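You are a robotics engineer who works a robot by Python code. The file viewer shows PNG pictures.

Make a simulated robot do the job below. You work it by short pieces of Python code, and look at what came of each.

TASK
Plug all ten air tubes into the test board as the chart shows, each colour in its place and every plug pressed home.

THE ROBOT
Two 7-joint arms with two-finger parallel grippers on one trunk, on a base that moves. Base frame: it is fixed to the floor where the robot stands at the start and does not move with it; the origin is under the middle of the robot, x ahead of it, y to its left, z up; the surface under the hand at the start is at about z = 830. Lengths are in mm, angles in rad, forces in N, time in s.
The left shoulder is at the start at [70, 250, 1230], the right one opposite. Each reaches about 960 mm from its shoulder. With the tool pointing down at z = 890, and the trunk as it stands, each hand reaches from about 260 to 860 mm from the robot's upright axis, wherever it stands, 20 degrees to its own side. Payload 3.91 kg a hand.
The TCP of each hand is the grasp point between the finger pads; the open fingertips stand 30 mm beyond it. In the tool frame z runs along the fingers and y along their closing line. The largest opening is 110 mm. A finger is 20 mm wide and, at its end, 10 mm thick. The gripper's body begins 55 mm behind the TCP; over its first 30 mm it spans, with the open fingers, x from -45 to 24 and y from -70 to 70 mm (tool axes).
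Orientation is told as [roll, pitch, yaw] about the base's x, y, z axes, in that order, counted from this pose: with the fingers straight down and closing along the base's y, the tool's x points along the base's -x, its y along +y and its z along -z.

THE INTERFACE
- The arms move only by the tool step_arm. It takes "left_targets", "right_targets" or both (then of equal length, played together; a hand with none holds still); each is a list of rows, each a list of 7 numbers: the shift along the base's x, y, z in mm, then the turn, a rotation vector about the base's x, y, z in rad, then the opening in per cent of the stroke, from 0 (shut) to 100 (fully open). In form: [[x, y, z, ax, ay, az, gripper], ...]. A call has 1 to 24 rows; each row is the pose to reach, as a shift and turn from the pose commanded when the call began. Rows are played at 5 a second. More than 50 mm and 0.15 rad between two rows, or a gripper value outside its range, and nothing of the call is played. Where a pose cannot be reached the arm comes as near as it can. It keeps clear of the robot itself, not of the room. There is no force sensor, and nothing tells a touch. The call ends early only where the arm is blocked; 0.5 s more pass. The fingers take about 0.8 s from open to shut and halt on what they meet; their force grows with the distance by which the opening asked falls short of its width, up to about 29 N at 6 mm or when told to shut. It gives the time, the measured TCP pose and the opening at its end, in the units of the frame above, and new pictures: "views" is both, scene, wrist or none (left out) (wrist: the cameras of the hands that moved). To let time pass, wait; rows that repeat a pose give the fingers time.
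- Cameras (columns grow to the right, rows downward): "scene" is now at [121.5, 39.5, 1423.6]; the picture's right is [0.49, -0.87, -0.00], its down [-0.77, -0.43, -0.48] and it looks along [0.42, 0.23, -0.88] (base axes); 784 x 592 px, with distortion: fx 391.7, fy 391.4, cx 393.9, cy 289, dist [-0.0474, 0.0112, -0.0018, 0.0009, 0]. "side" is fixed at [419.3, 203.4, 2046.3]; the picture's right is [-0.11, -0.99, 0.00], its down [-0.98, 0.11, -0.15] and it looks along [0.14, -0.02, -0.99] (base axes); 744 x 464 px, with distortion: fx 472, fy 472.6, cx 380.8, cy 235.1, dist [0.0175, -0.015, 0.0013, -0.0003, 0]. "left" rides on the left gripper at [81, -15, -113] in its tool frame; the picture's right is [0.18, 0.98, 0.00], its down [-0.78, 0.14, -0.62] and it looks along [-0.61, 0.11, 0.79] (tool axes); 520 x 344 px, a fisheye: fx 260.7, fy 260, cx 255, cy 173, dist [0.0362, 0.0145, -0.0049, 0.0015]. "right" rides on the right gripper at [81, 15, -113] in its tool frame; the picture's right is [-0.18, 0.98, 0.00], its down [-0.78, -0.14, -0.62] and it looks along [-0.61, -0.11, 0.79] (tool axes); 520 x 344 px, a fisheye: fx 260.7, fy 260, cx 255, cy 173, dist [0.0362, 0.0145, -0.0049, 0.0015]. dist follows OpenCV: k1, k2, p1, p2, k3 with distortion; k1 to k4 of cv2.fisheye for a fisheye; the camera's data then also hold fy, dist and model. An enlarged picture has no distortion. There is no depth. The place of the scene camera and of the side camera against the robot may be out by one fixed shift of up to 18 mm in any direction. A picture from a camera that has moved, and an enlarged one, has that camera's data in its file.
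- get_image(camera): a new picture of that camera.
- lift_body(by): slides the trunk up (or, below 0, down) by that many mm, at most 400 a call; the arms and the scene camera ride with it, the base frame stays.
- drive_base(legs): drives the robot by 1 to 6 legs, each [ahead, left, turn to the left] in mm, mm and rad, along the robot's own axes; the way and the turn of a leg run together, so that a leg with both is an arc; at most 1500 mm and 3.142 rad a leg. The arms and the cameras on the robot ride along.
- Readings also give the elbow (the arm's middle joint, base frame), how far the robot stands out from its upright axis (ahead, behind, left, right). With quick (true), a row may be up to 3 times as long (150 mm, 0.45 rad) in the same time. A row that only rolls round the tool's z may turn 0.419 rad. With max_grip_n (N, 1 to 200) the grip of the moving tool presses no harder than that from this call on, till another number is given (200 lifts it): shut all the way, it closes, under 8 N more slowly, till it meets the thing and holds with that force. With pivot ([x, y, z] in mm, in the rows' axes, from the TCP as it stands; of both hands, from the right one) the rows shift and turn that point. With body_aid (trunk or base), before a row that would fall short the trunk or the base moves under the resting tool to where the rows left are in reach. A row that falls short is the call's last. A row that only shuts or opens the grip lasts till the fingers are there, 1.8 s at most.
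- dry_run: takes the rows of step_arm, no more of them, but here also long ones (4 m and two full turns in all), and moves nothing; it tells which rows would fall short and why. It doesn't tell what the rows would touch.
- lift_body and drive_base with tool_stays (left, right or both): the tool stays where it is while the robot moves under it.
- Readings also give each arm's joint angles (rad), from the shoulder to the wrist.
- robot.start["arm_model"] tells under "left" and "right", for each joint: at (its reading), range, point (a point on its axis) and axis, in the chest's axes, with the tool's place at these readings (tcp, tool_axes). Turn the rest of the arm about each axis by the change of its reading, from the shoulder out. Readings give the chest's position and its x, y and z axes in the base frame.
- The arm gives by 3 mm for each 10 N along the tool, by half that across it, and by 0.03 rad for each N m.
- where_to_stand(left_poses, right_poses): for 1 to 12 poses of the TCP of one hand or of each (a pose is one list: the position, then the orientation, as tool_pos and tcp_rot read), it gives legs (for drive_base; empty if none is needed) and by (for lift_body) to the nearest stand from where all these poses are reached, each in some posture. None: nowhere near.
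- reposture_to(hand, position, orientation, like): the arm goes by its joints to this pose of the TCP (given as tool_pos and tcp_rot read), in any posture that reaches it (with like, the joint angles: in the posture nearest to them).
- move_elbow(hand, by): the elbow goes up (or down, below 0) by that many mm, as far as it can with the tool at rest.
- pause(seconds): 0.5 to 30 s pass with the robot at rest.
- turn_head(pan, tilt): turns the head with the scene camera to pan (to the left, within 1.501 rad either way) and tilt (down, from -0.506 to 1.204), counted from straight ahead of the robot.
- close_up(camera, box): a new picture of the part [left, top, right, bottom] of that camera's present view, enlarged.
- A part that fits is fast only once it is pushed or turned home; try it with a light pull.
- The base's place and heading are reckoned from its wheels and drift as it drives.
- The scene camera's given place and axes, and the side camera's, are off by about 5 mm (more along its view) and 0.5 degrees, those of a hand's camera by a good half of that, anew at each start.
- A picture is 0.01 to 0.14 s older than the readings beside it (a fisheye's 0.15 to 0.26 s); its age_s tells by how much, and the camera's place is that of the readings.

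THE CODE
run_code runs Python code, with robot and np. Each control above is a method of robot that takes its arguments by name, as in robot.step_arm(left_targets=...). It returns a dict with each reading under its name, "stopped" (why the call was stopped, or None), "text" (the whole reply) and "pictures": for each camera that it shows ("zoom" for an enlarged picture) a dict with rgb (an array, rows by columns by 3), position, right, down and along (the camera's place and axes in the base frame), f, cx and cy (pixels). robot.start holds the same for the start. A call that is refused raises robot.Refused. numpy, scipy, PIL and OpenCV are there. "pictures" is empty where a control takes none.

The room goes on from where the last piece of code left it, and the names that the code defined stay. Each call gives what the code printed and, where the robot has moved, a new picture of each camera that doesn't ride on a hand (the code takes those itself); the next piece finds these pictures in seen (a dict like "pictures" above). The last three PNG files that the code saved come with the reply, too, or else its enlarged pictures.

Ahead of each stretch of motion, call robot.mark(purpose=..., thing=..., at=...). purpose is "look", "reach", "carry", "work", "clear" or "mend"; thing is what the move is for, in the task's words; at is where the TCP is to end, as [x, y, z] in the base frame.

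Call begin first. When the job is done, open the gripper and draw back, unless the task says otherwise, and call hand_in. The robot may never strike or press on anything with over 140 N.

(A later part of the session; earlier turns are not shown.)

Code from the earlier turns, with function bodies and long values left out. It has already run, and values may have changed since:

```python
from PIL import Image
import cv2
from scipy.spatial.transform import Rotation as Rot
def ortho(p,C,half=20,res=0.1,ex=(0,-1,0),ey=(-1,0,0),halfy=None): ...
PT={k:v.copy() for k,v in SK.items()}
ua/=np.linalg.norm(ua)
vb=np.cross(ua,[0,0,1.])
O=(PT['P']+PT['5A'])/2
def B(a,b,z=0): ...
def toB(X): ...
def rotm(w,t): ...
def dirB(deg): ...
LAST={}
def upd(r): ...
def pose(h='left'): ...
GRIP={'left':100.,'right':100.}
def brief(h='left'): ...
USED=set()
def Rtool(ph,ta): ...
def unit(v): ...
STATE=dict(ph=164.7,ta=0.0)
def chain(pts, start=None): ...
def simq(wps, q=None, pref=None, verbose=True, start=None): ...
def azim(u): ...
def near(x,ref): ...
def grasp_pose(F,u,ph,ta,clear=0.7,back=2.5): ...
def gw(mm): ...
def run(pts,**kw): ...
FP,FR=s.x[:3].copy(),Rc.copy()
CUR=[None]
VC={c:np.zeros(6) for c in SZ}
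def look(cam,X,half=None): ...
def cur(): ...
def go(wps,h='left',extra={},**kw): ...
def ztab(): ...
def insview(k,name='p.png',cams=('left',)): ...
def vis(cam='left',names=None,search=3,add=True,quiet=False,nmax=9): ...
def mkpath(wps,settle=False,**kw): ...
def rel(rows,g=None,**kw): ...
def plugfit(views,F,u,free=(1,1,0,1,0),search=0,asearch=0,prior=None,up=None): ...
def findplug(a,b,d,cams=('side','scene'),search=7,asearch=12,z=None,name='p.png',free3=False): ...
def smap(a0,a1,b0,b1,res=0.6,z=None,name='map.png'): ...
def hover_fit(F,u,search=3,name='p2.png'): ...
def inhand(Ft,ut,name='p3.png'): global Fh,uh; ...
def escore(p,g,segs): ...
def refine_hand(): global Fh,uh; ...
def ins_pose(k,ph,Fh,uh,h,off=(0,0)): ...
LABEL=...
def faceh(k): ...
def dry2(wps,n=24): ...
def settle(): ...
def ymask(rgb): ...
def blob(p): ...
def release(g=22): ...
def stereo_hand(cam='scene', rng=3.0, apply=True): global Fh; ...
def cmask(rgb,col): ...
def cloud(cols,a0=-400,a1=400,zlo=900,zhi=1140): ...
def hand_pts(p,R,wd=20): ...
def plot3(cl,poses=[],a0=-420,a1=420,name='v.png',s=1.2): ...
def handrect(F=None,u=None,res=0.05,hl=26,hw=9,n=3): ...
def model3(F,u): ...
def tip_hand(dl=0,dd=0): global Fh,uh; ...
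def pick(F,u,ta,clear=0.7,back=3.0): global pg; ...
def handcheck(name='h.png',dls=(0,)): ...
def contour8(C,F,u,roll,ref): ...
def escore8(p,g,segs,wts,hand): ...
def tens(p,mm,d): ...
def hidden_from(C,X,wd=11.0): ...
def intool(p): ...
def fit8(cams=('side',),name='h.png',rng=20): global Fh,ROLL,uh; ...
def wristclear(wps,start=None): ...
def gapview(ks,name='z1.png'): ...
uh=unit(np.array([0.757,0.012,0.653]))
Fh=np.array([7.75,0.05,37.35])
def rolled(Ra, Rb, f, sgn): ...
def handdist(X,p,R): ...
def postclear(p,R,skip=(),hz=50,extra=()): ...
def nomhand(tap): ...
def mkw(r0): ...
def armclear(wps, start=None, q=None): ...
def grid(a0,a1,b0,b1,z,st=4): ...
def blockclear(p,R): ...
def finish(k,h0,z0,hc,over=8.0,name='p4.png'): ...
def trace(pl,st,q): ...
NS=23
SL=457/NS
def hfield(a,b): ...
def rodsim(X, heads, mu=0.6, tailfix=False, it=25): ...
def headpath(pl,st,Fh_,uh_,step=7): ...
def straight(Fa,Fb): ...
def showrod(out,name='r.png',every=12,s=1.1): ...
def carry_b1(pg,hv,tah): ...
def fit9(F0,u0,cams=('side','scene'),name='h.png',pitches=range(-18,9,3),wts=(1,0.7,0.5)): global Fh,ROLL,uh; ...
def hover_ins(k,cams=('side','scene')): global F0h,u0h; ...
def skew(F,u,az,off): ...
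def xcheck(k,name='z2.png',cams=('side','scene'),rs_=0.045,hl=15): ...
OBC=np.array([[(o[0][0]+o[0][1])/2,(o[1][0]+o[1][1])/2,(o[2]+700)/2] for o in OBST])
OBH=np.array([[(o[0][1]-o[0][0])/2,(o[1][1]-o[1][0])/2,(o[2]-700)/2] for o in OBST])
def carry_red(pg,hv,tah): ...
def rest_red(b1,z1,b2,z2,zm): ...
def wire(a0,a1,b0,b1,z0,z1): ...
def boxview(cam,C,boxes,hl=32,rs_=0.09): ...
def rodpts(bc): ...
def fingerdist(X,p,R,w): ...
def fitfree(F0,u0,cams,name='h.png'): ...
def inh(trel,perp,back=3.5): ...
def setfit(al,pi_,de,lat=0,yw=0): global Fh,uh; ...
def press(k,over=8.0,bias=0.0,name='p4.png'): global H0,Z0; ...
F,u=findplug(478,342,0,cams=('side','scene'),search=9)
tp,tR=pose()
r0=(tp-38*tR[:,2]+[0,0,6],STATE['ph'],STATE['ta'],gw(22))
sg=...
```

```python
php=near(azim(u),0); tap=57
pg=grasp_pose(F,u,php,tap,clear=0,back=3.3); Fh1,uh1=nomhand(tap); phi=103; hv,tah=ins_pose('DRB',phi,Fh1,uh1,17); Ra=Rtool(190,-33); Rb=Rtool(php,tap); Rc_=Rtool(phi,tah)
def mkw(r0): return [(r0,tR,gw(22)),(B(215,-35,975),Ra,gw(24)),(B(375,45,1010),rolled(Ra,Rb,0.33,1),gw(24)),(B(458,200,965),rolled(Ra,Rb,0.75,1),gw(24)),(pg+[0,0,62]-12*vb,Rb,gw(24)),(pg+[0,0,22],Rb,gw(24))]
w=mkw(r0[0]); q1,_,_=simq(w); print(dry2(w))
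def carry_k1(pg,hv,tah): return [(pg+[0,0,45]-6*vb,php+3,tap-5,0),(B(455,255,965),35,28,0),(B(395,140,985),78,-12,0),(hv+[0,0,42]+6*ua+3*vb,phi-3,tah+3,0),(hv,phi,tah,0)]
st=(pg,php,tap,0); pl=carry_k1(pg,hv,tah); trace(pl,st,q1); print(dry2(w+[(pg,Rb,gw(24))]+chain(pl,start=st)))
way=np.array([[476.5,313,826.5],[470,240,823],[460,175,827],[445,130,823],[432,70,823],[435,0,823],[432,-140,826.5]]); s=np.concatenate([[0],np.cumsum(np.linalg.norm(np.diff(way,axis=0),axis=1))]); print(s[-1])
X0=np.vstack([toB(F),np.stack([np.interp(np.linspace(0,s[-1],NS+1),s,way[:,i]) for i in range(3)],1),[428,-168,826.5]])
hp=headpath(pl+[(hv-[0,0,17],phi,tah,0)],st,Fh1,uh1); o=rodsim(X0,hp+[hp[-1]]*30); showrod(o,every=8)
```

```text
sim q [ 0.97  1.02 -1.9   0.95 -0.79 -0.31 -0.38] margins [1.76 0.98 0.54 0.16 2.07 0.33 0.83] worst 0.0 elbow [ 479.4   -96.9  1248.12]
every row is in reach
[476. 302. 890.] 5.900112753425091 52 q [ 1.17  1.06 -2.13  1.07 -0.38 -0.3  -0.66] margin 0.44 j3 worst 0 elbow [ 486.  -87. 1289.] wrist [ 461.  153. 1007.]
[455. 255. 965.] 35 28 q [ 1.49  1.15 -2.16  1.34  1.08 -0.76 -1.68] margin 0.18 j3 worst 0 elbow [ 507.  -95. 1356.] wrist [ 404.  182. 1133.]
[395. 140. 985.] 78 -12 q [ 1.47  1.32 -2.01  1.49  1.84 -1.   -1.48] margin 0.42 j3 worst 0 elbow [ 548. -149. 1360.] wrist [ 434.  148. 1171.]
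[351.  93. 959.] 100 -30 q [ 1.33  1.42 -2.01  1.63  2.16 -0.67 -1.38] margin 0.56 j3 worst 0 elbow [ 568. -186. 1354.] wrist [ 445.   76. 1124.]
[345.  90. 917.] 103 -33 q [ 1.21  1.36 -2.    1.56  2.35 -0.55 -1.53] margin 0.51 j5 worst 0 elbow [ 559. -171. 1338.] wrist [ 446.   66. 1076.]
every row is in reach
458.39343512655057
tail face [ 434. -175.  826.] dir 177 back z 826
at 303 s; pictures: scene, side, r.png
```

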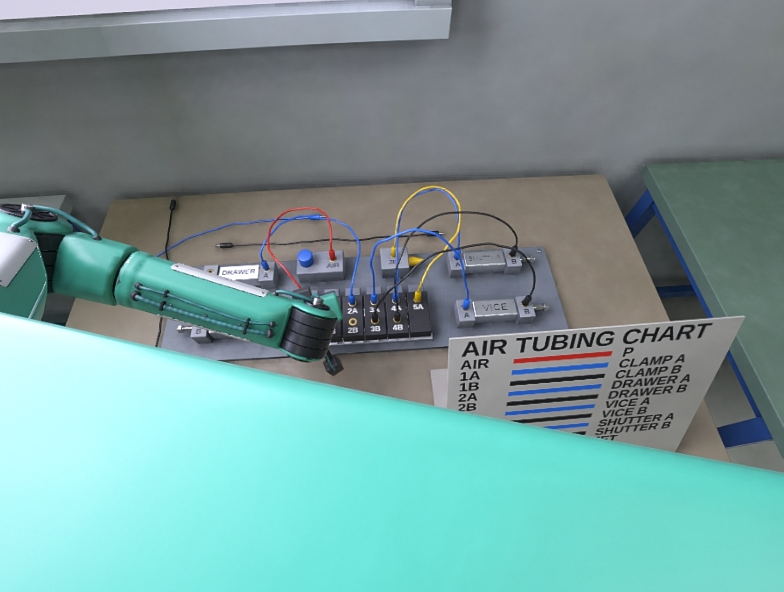

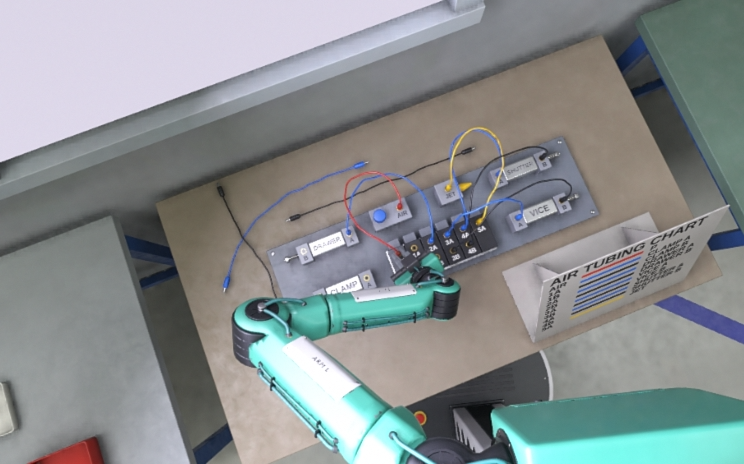

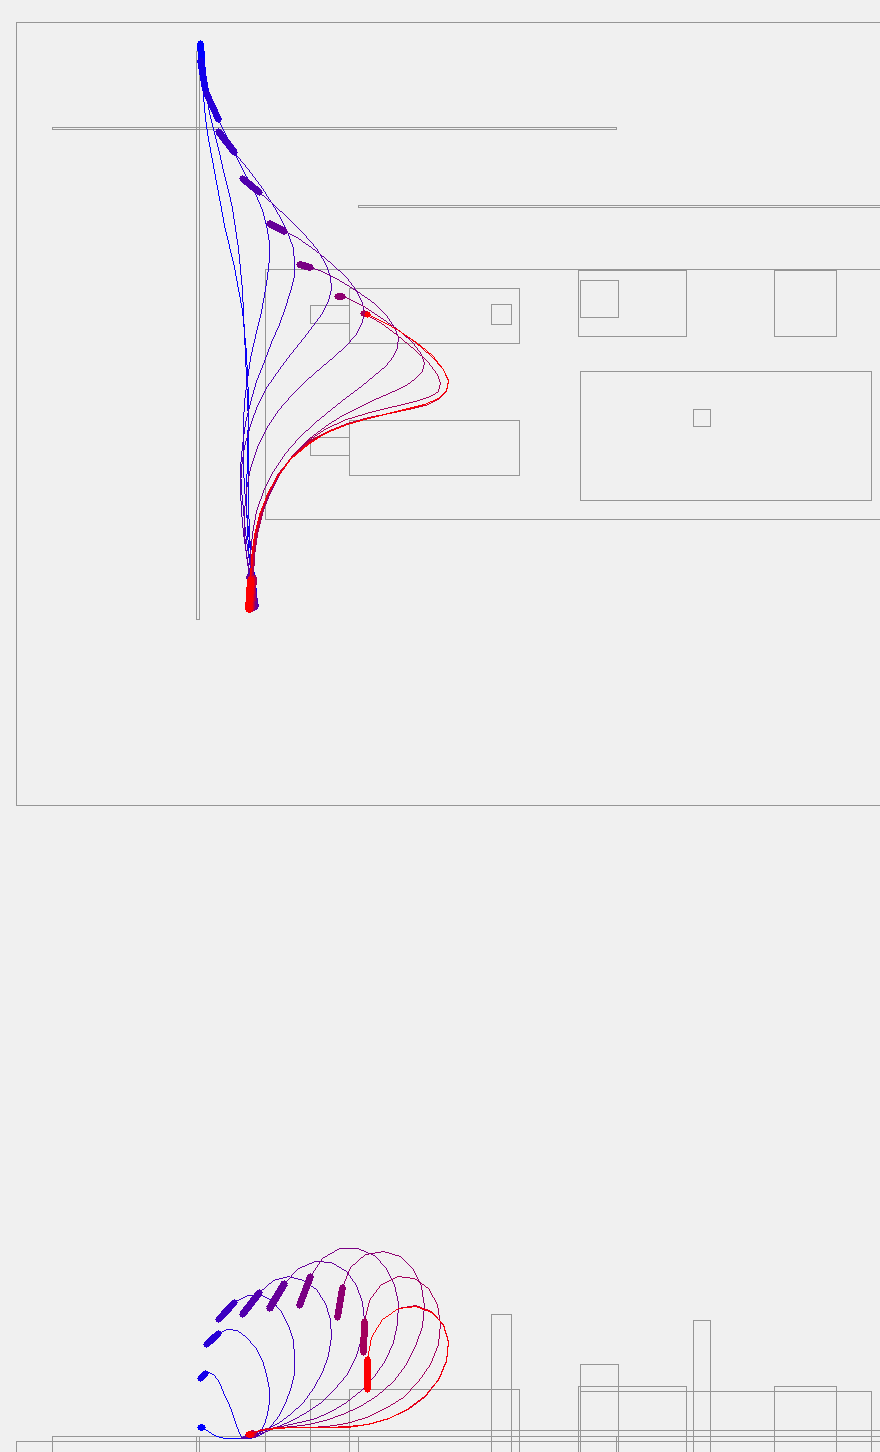

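```python
def carry_k1(pg,hv,tah): return [(pg+[0,0,55]-8*vb,php+3,tap-6,0),(B(455,235,1020),35,25,0),(B(400,135,1075),76,-12,0),(hv+[0,0,75]+8*ua+3*vb,phi-3,tah+2,0),(hv,phi,tah,0)]
pl=carry_k1(pg,hv,tah); hp=headpath(pl+[(hv-[0,0,17],phi,tah,0)],st,Fh1,uh1); o=rodsim(X0,hp+[hp[-1]]*30); showrod(o,every=8)
t=dry2(w+[(pg,Rb,gw(24))]+chain(pl,start=st)); print(t)
if 'every row' in t:
    r0=release(22); w=mkw(r0[0])
    robot.mark(purpose='reach',thing='far plug of the left black tube',at=list(map(float,pg)))
    ok=go(w,settle=True); print(ok)
    if ok: STATE['ph'],STATE['ta']=php,tap
    F2,u2,s=hover_fit(F,u,search=4)
```

```text
tail face [ 435. -172.  826.] dir 157 back z 826
every row is in reach
t 304.3 left [520.1, 133.4, 900.4] [-0.002, -0.708, 0.546] w 22.4 q [0.876, 0.778, -1.85, 2.087, 0.105, -1.616, 2.18] elbow [389.0, 415.0, 1184.5] chest [94.5, -104.9, 1379.8]
err [-1.77 -0.23 -0.58] [-1.29  5.72 -2.7 ]
t 311.9 left [733.0, 576.6, 866.7] [-0.001, 0.989, -2.828] w 24.3 q [0.974, 1.035, -1.899, 0.983, -0.764, -0.323, -0.417] elbow [340.9, 477.1, 1251.5] chest [95.6, -104.4, 1379.6]
True
left rings [] rms 0.00 visual-reading [-0.08 -0.2   0.38] [-0.73 -0.58  1.35]
hand cam plug [477.23 340.19 826.55] dir 2.2 score 0.47 moved [-1.16 -0.86  0.  ]
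at 312 s; pictures: scene, side, r.png, p2.png
```

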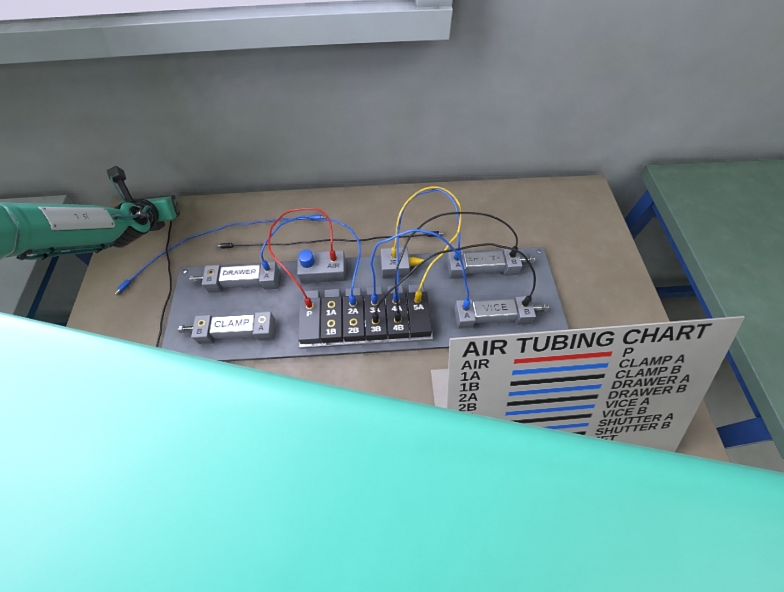

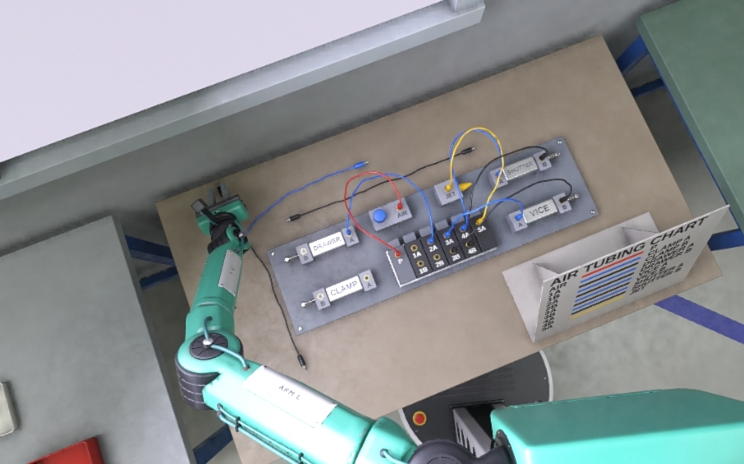

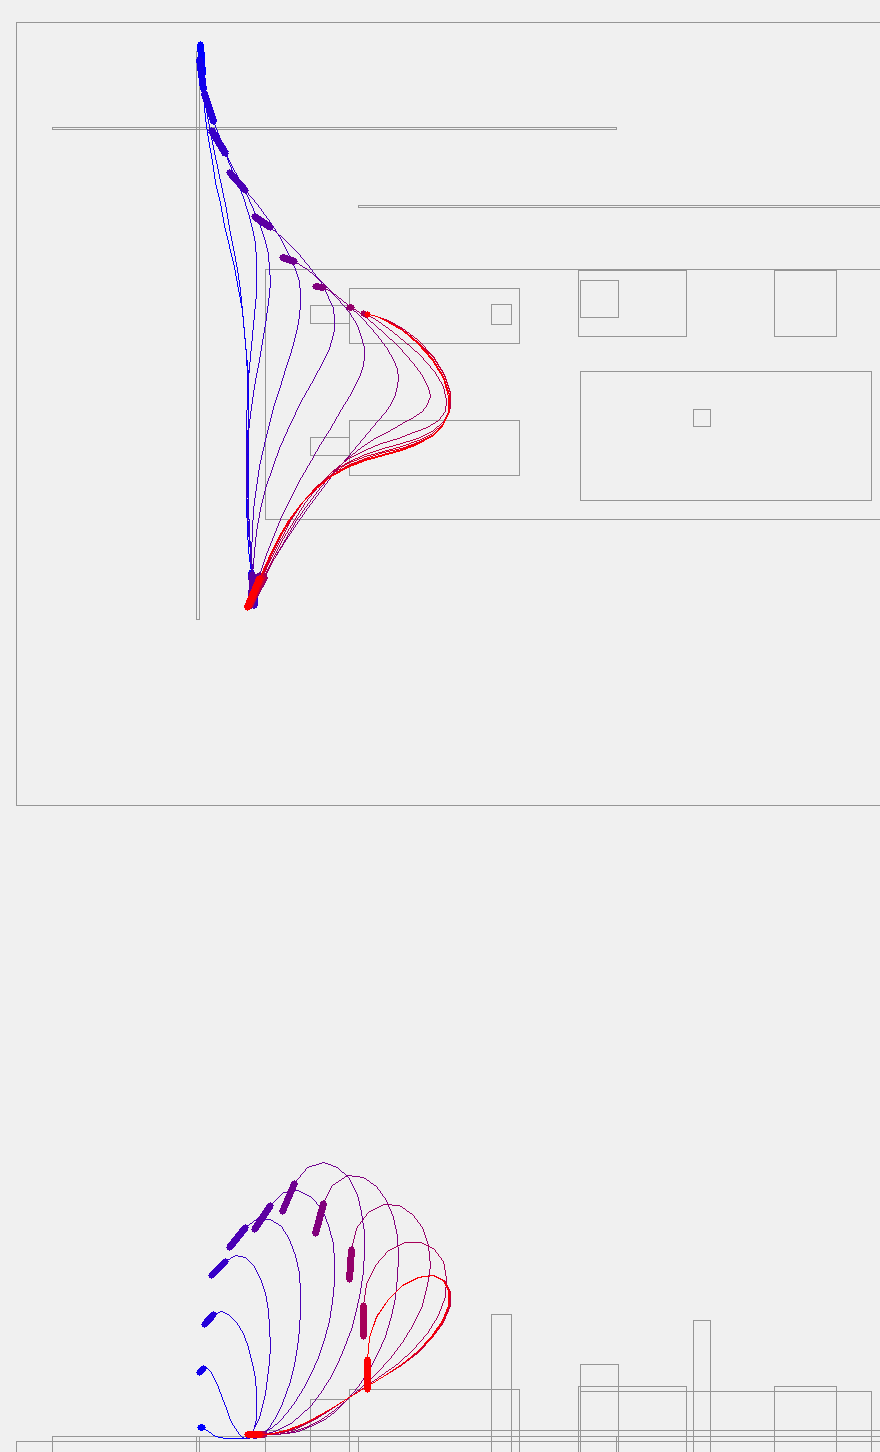

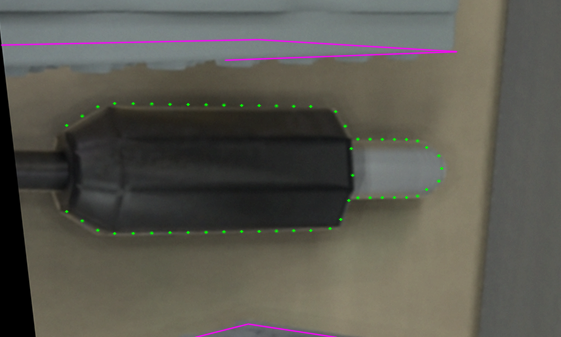

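```python
ok=pick(F2,u2,57,clear=-0.6,back=3.2); print(ok,'z err',pose()[0][2]-pg[2])
if ok:
    php=STATE['ph']; hv,tah=ins_pose('DRB',phi,Fh,uh,17); pl=carry_k1(pg,hv,tah)
    w=chain(pl); simq(w); t=dry2(w); print(t)
    if 'every row' in t:
        robot.mark(purpose='carry',thing='black plug to DRAWER B',at=list(map(float,hv)))
        ok=run(pl,vmax=32); print(ok); settle()
        if ok: print(Fh,uh); hover_ins('DRB'); xcheck('DRB')
        smap(-130,660,-300,380,0.8,name='p.png')
```

```text
err [1.31 0.31 0.22] [ 0.13 -2.23 -0.26]
t 313.1 left [734.9, 576.7, 844.9] [0.001, 0.997, -2.836] w 24.3 q [0.899, 0.988, -1.831, 0.895, -0.915, -0.318, -0.293] elbow [343.7, 468.2, 1230.1] chest [95.6, -104.4, 1379.6]
t 313.7 left [734.8, 576.4, 844.7] [-0.001, 0.997, -2.836] w 11.4 q [0.899, 0.988, -1.833, 0.897, -0.909, -0.318, -0.297] elbow [344.7, 470.3, 1232.8] chest [95.7, -104.4, 1379.6]
in hand [ 3.38  0.   38.1 ] shift 1.18 score 0.41 corner behind face 3.2
True z err 0.02039826683028423
sim q [ 1.3   1.35 -2.11  1.57  2.39 -0.53 -1.55] margins [1.29 1.1  0.14 0.85 0.47 0.81 1.23] worst 0.1 elbow [ 556.47 -164.17 1343.91]
every row is in reach
err [0.1  1.37 0.89] [-1.63 -3.73  1.02]
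t 318.5 left [559.8, 393.0, 918.2] [0.003, -0.577, -1.078] w 11.4 q [1.257, 1.368, -2.051, 1.583, 2.347, -0.534, -1.52] elbow [253.0, 535.3, 1340.5] chest [95.1, -104.4, 1379.2]
True
[ 3.38  0.   38.1 ] [0.54 0.   0.84]
left rings ['DRB', 'CLB', 'CLA'] rms 0.36 visual-reading [-0.35  0.23 -0.51] [-0.65 -0.84 -1.23]
-12 along -0.1 roll 16 hand 0.492 depth 3.0 [0.51 0.45] total 1.058
-9 along -0.1 roll 14 hand 0.514 depth 3.5 [0.55 0.5 ] total 1.126
-6 along -0.1 roll 16 hand 0.532 depth 2.5 [0.55 0.51] total 1.164
-3 along 0.1 roll 16 hand 0.583 depth 3.0 [0.55 0.57] total 1.242
0 along 0.5 roll 15 hand 0.585 depth 2.5 [0.54 0.59] total 1.248
3 along 0.7 roll 15 hand 0.546 depth 2.0 [0.52 0.54] total 1.179
6 along 0.7 roll 7 hand 0.502 depth 3.0 [0.52 0.47] total 1.087
[(np.float64(1.289), -3.0, 2.6), (np.float64(1.256), -1.3, 2.5), (np.float64(1.254), -2.0, 2.5)]
along 0.38 pitch -3.0 roll 14 lat -0.47 yaw 0.9 depth 2.57 corner behind face 4.0
tip-socket (a,b,z) [0.75 0.69 3.91] face h 16.19 tilt [-9.18 53.71]
at 319 s; pictures: scene, side, h.png, z2.png, p.png
```

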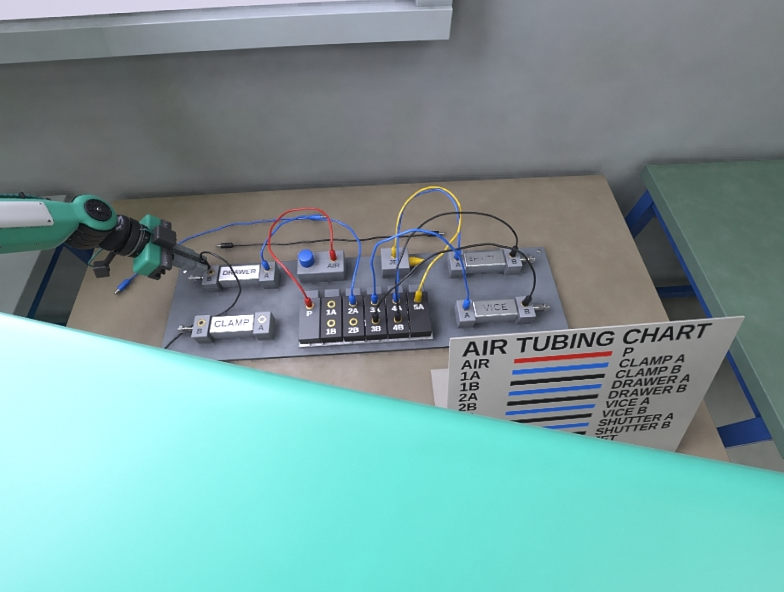

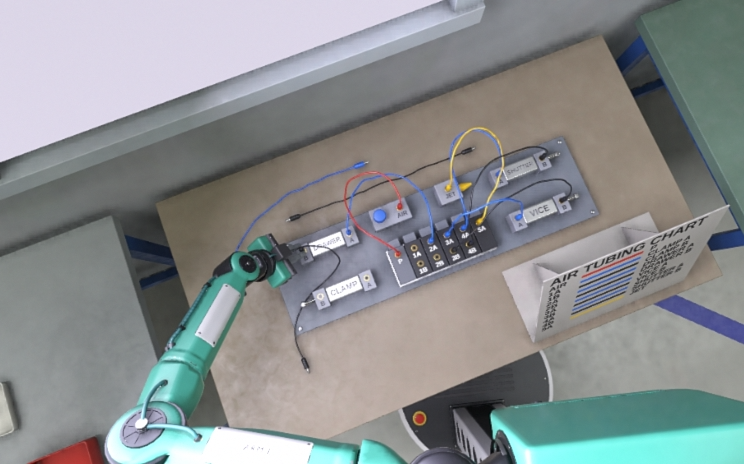

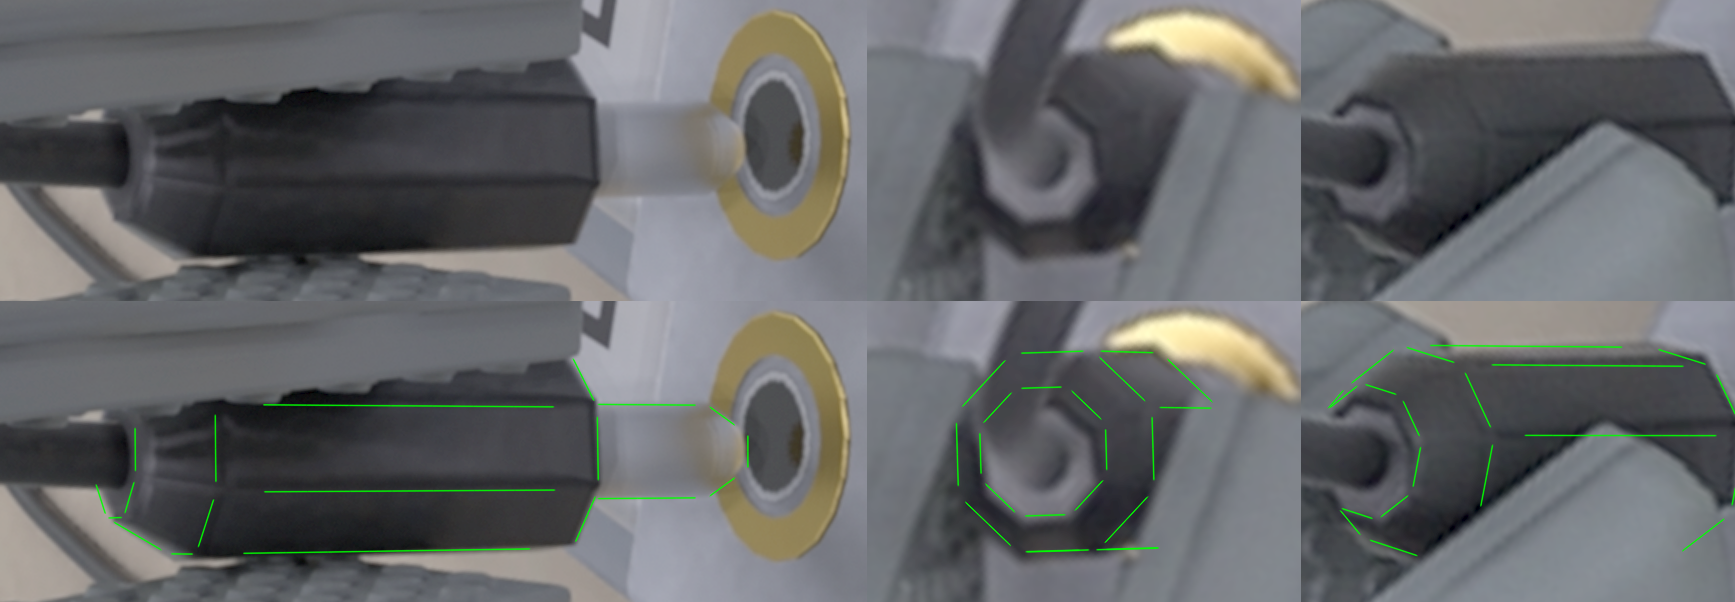

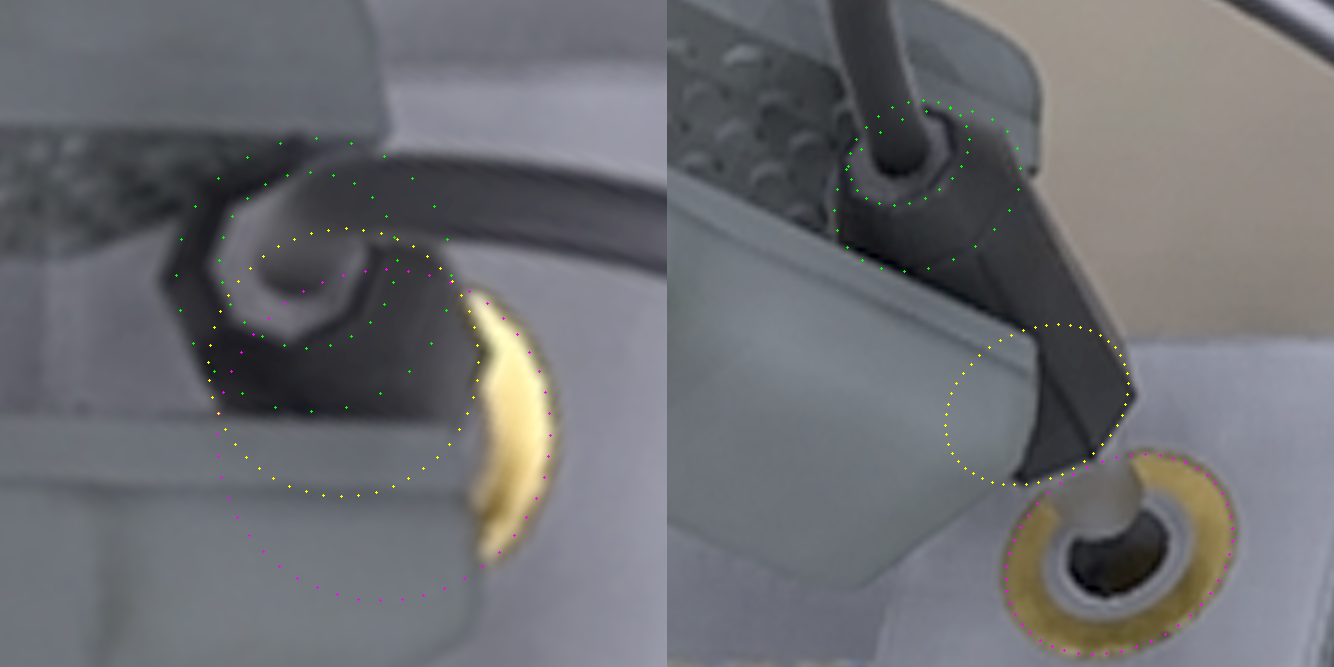

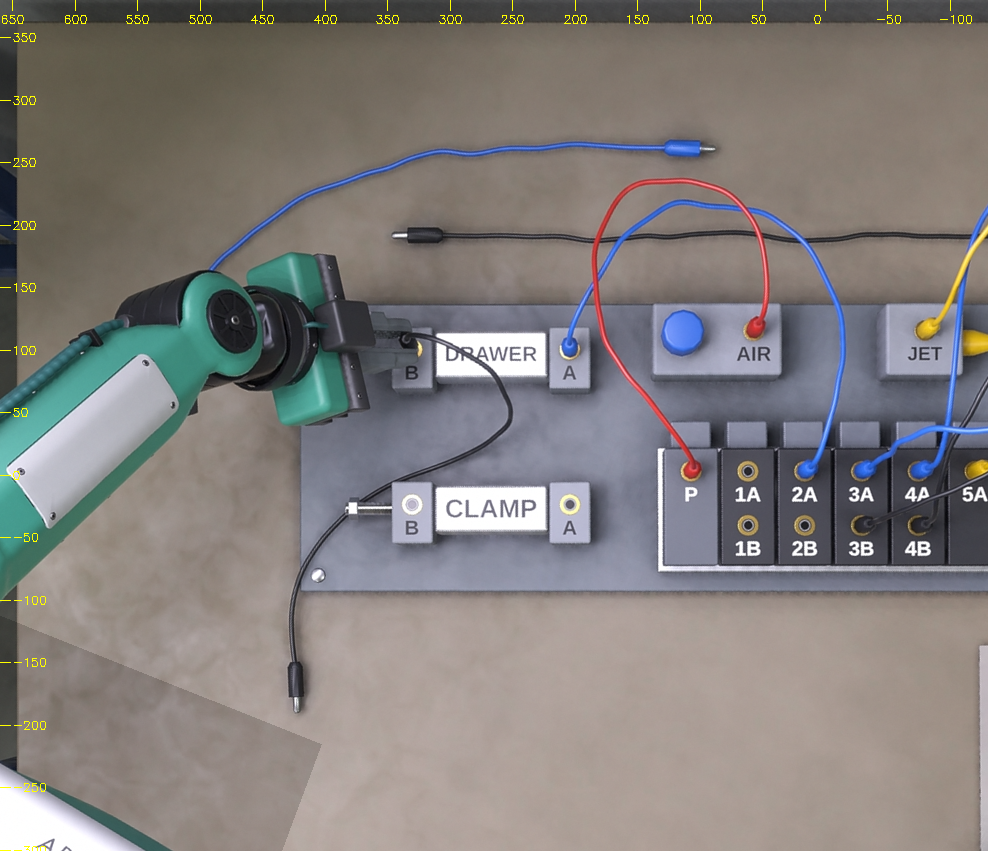

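```python
def xcheck(k,name='z2.png',cams=('side','scene'),rs_=0.045,hl=15):
    tp,tR=cur(); Fw=tp+tR@Fh; uw=tR@uh; t=np.linspace(0,2*np.pi,49)[:,None]; ims=[]
    for cam in cams:
        Cc=Fw-6*uw; p=look(cam,Cc); p['rgb']=np.mean([p['rgb']]+[look(cam,Cc)['rgb'] for i in range(2)],0).astype(np.uint8); wv=unit(Cc-p['position']); e1=unit(-ua+wv*(ua@wv)); e2=np.cross(wv,e1); h_=hl if cam=='side' else hl*1.5; r_=rs_*hl/15*h_/hl*0.9
        im=ortho(p,Cc,h_,r_,e1,e2,halfy=h_); im=(np.clip(im/255.,0,1)**0.6*255).astype(np.uint8).copy()
        def dr(X,col):
            d=X-p['position']; Yq=p['position']+d*((Cc-p['position'])@wv/(d@wv))[:,None]-Cc; q=np.stack([(Yq@e1+h_)/r_,(Yq@e2+h_)/r_],1)
            for x in q: cv2.circle(im,(int(round(x[0])),int(round(x[1]))),1,col,-1)
        c=np.cos(t)*ua+np.sin(t)*vb
        dr(PT[k]+7.8*c,(255,0,255)); dr(Fw+6.15*c,(255,255,0)); dr(Fw-28*uw+3.95*c[::2],(0,255,0)); dr(Fw-24*uw+6.15*c[::2],(0,255,0))
        if cam=='scene': dr(Fw+10.7*uw+2.95*c[::2],(0,255,255))
        ims.append(im)
    n=min(i.shape[0] for i in ims); Image.fromarray(np.hstack([i[:n] for i in ims])).save(name)
vis('side',add=False); setfit(0.3,-1.4,2.15,-0.45,0.9); insview('DRB'); xcheck('DRB')
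```

```text
side rings ['CLA', 'CLB', '1B', '1A', '2B'] rms 0.12 
tip-socket (a,b,z) [0.32 0.75 4.13] face h 16.42 tilt [ 3.95 28.53]
at 319 s; pictures: p.png, z2.png
```

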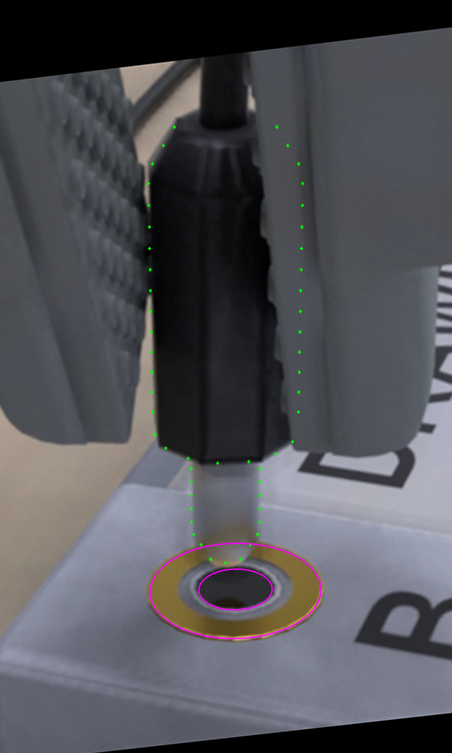

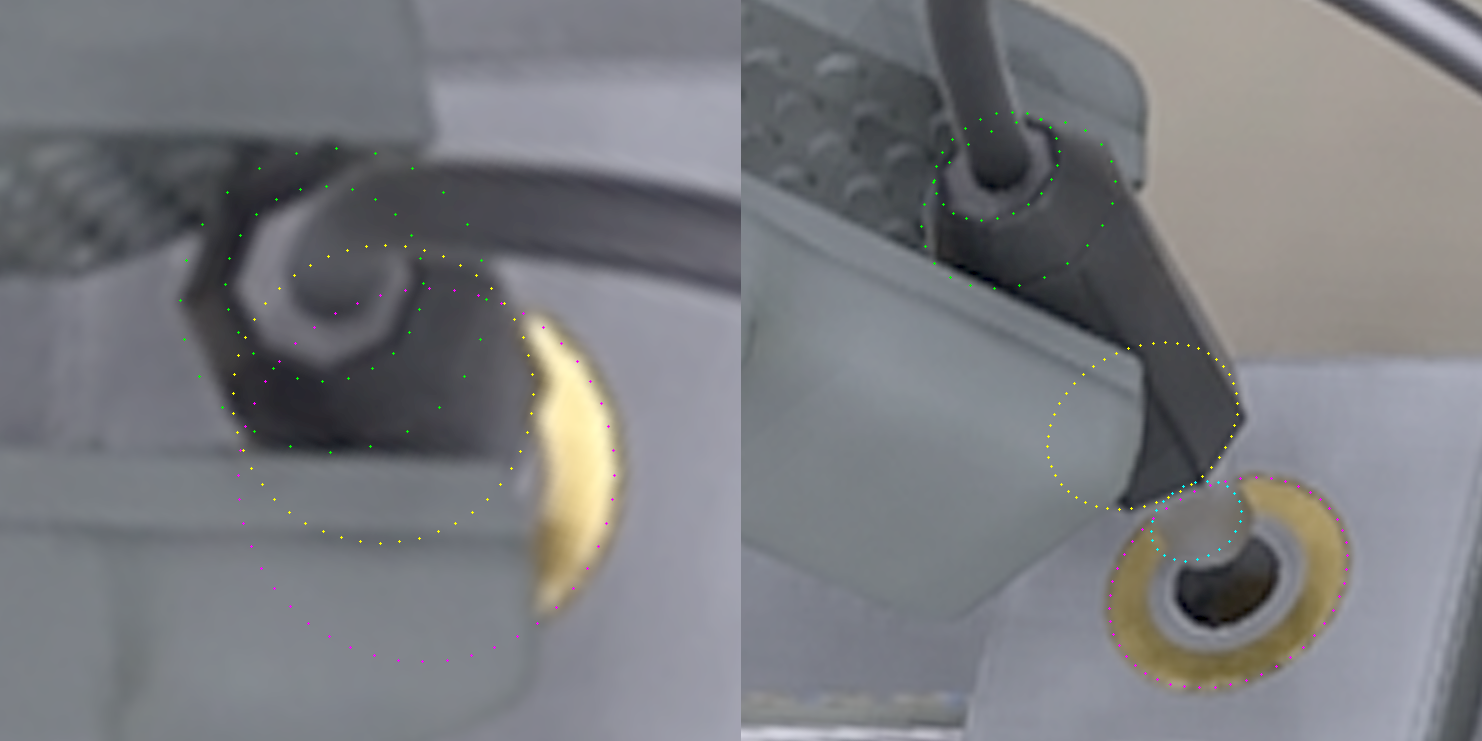

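```python
import inspect
print(STATE,GRIP,USED)
setfit(0.3,-0.7,2.4,-0.45,0.9)
xcheck('DRB')
```

```text
{'ph': 103, 'ta': np.float64(-32.87613903667338)} {'left': 0.0, 'right': 100.0} {'4A', 'VIB', 'SHB', '5A', 'SHA', 'VIA', '3A', '2A', 'AIR', 'DRA', 'P', '3B', '4B', 'JET'}
at 319 s; pictures: z2.png
```

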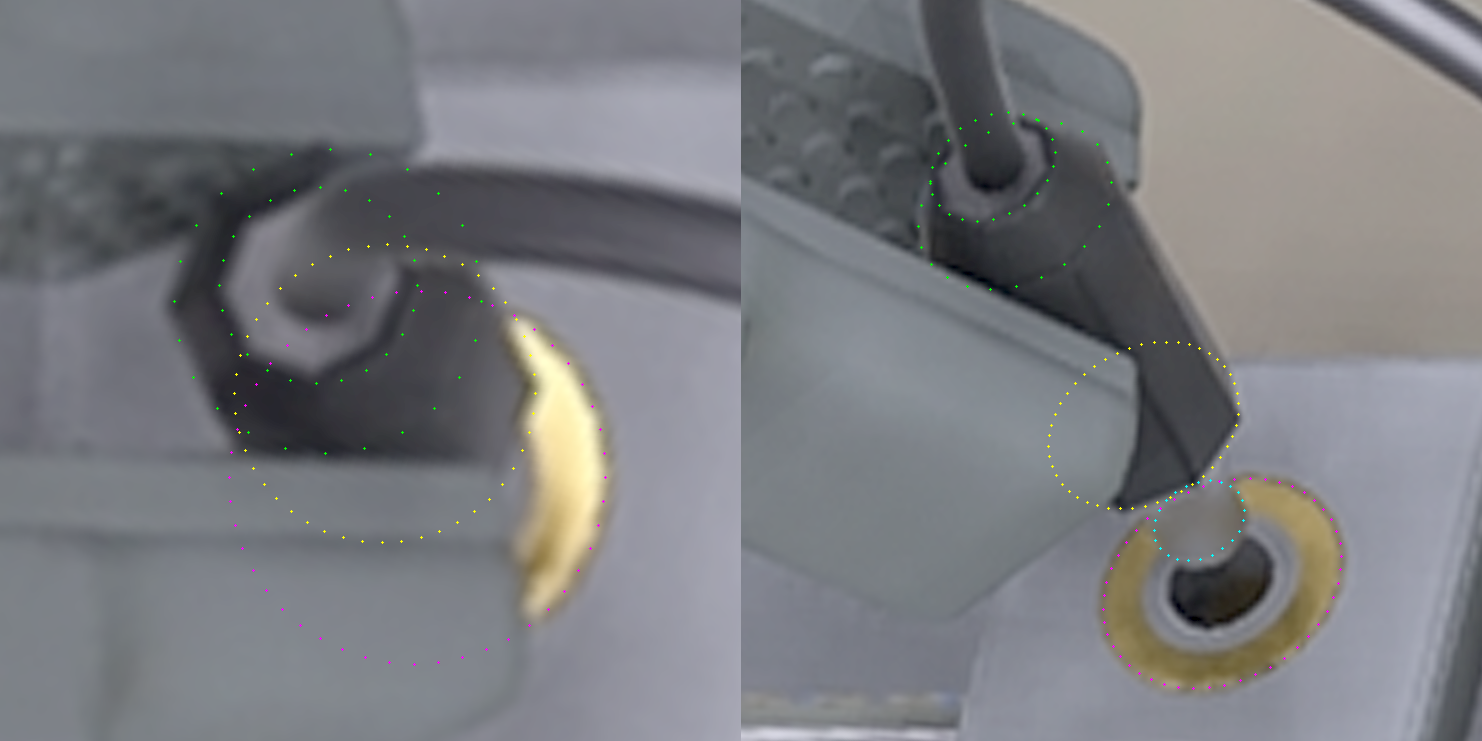

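```python
ok=press('DRB',over=8); print(ok)
```

```text
t 320.2 left [558.0, 392.4, 910.4] [0.007, -0.578, -1.08] w 11.4 q [1.23, 1.36, -2.042, 1.573, 2.37, -0.518, -1.548] elbow [254.7, 532.7, 1336.7] chest [92.9, -104.0, 1379.7]
lead-in face height 8.32
t 321.3 left [558.0, 392.9, 900.9] [0.007, -0.585, -1.078] w 11.4 q [1.187, 1.34, -2.016, 1.543, 2.419, -0.513, -1.599] elbow [261.8, 534.1, 1332.4] chest [92.2, -104.3, 1380.4]
face height by reading -1.18
t 322.2 left [558.4, 392.5, 901.2] [0.001, -0.571, -1.078] w 11.4 q [1.206, 1.346, -2.03, 1.559, 2.372, -0.511, -1.552] elbow [261.7, 534.0, 1334.0] chest [93.3, -103.3, 1379.0]
rise under pull 0.30
left rings ['CLB', 'CLA'] rms 0.08 visual-reading [0.36 0.5  0.43] [-0.97  0.09  1.21]
tip-socket (a,b,z) [ -0.04   0.15 -12.31] face h -0.01 tilt [ 7.35 20.09]
True
at 322 s; pictures: scene, side, p4.png
```

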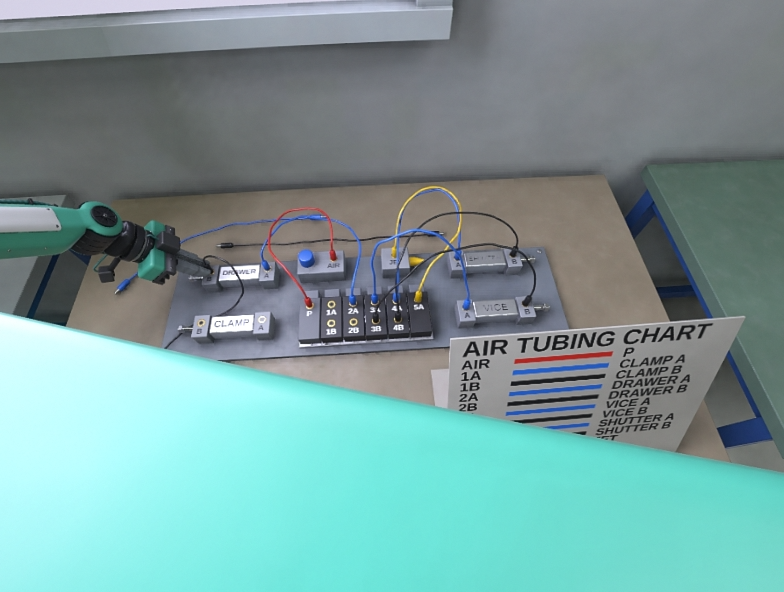

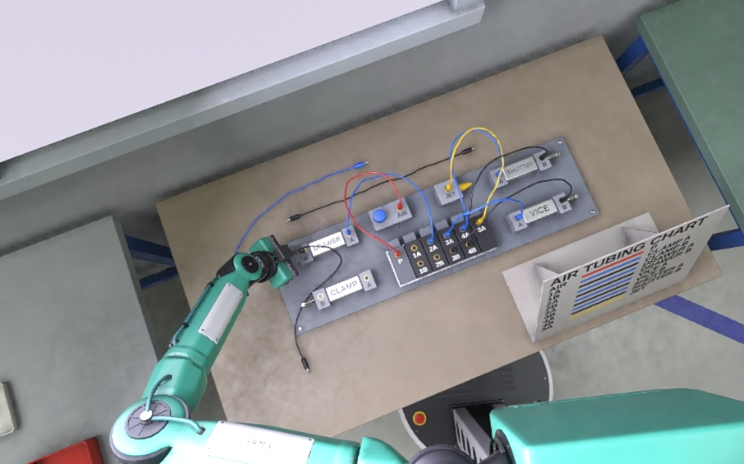

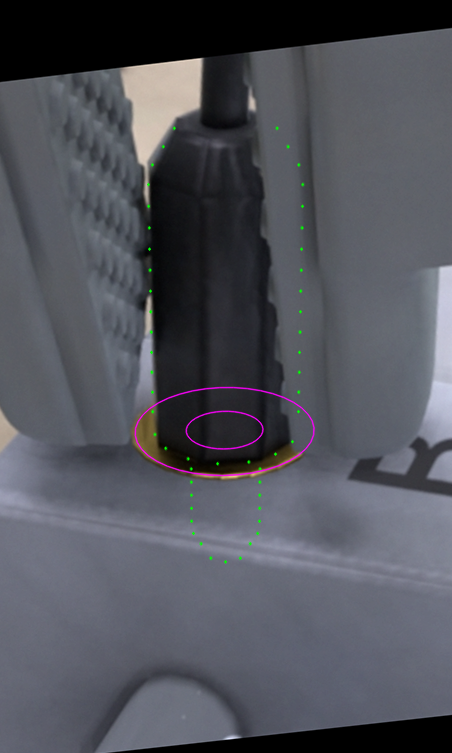

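```python
F,u=findplug(423,-180,180)
smap(150,620,-260,180,0.45,name='p2.png')
print(OBC,OBH,NS,SL)
```

```text
plug [ 423.21 -177.24  826.55] above table 6.0 dir -177.1 pitch 0.0 score 0.34
[[  0.  -16.5 782.5]
 [265.  -27.  783.5]
 [360.  -26.  779. ]
 [265.   93.  783.5]
 [360.   94.  779. ]
 [ 85.  104.  785. ]
 [115.  108.  795. ]
 [-72.  104.  785. ]
 [204.   94.  817.5]
 [ 22.    0.  815. ]] [[132.   58.5  82.5]
 [ 77.   25.   83.5]
 [ 18.    8.   79. ]
 [ 77.   25.   83.5]
 [ 18.    8.   79. ]
 [ 49.   30.   85. ]
 [ 17.   17.   95. ]
 [ 28.   30.   85. ]
 [  9.    9.  117.5]
 [  8.    8.  115. ]] 23 19.869565217391305
at 322 s; pictures: p.png, p2.png
```

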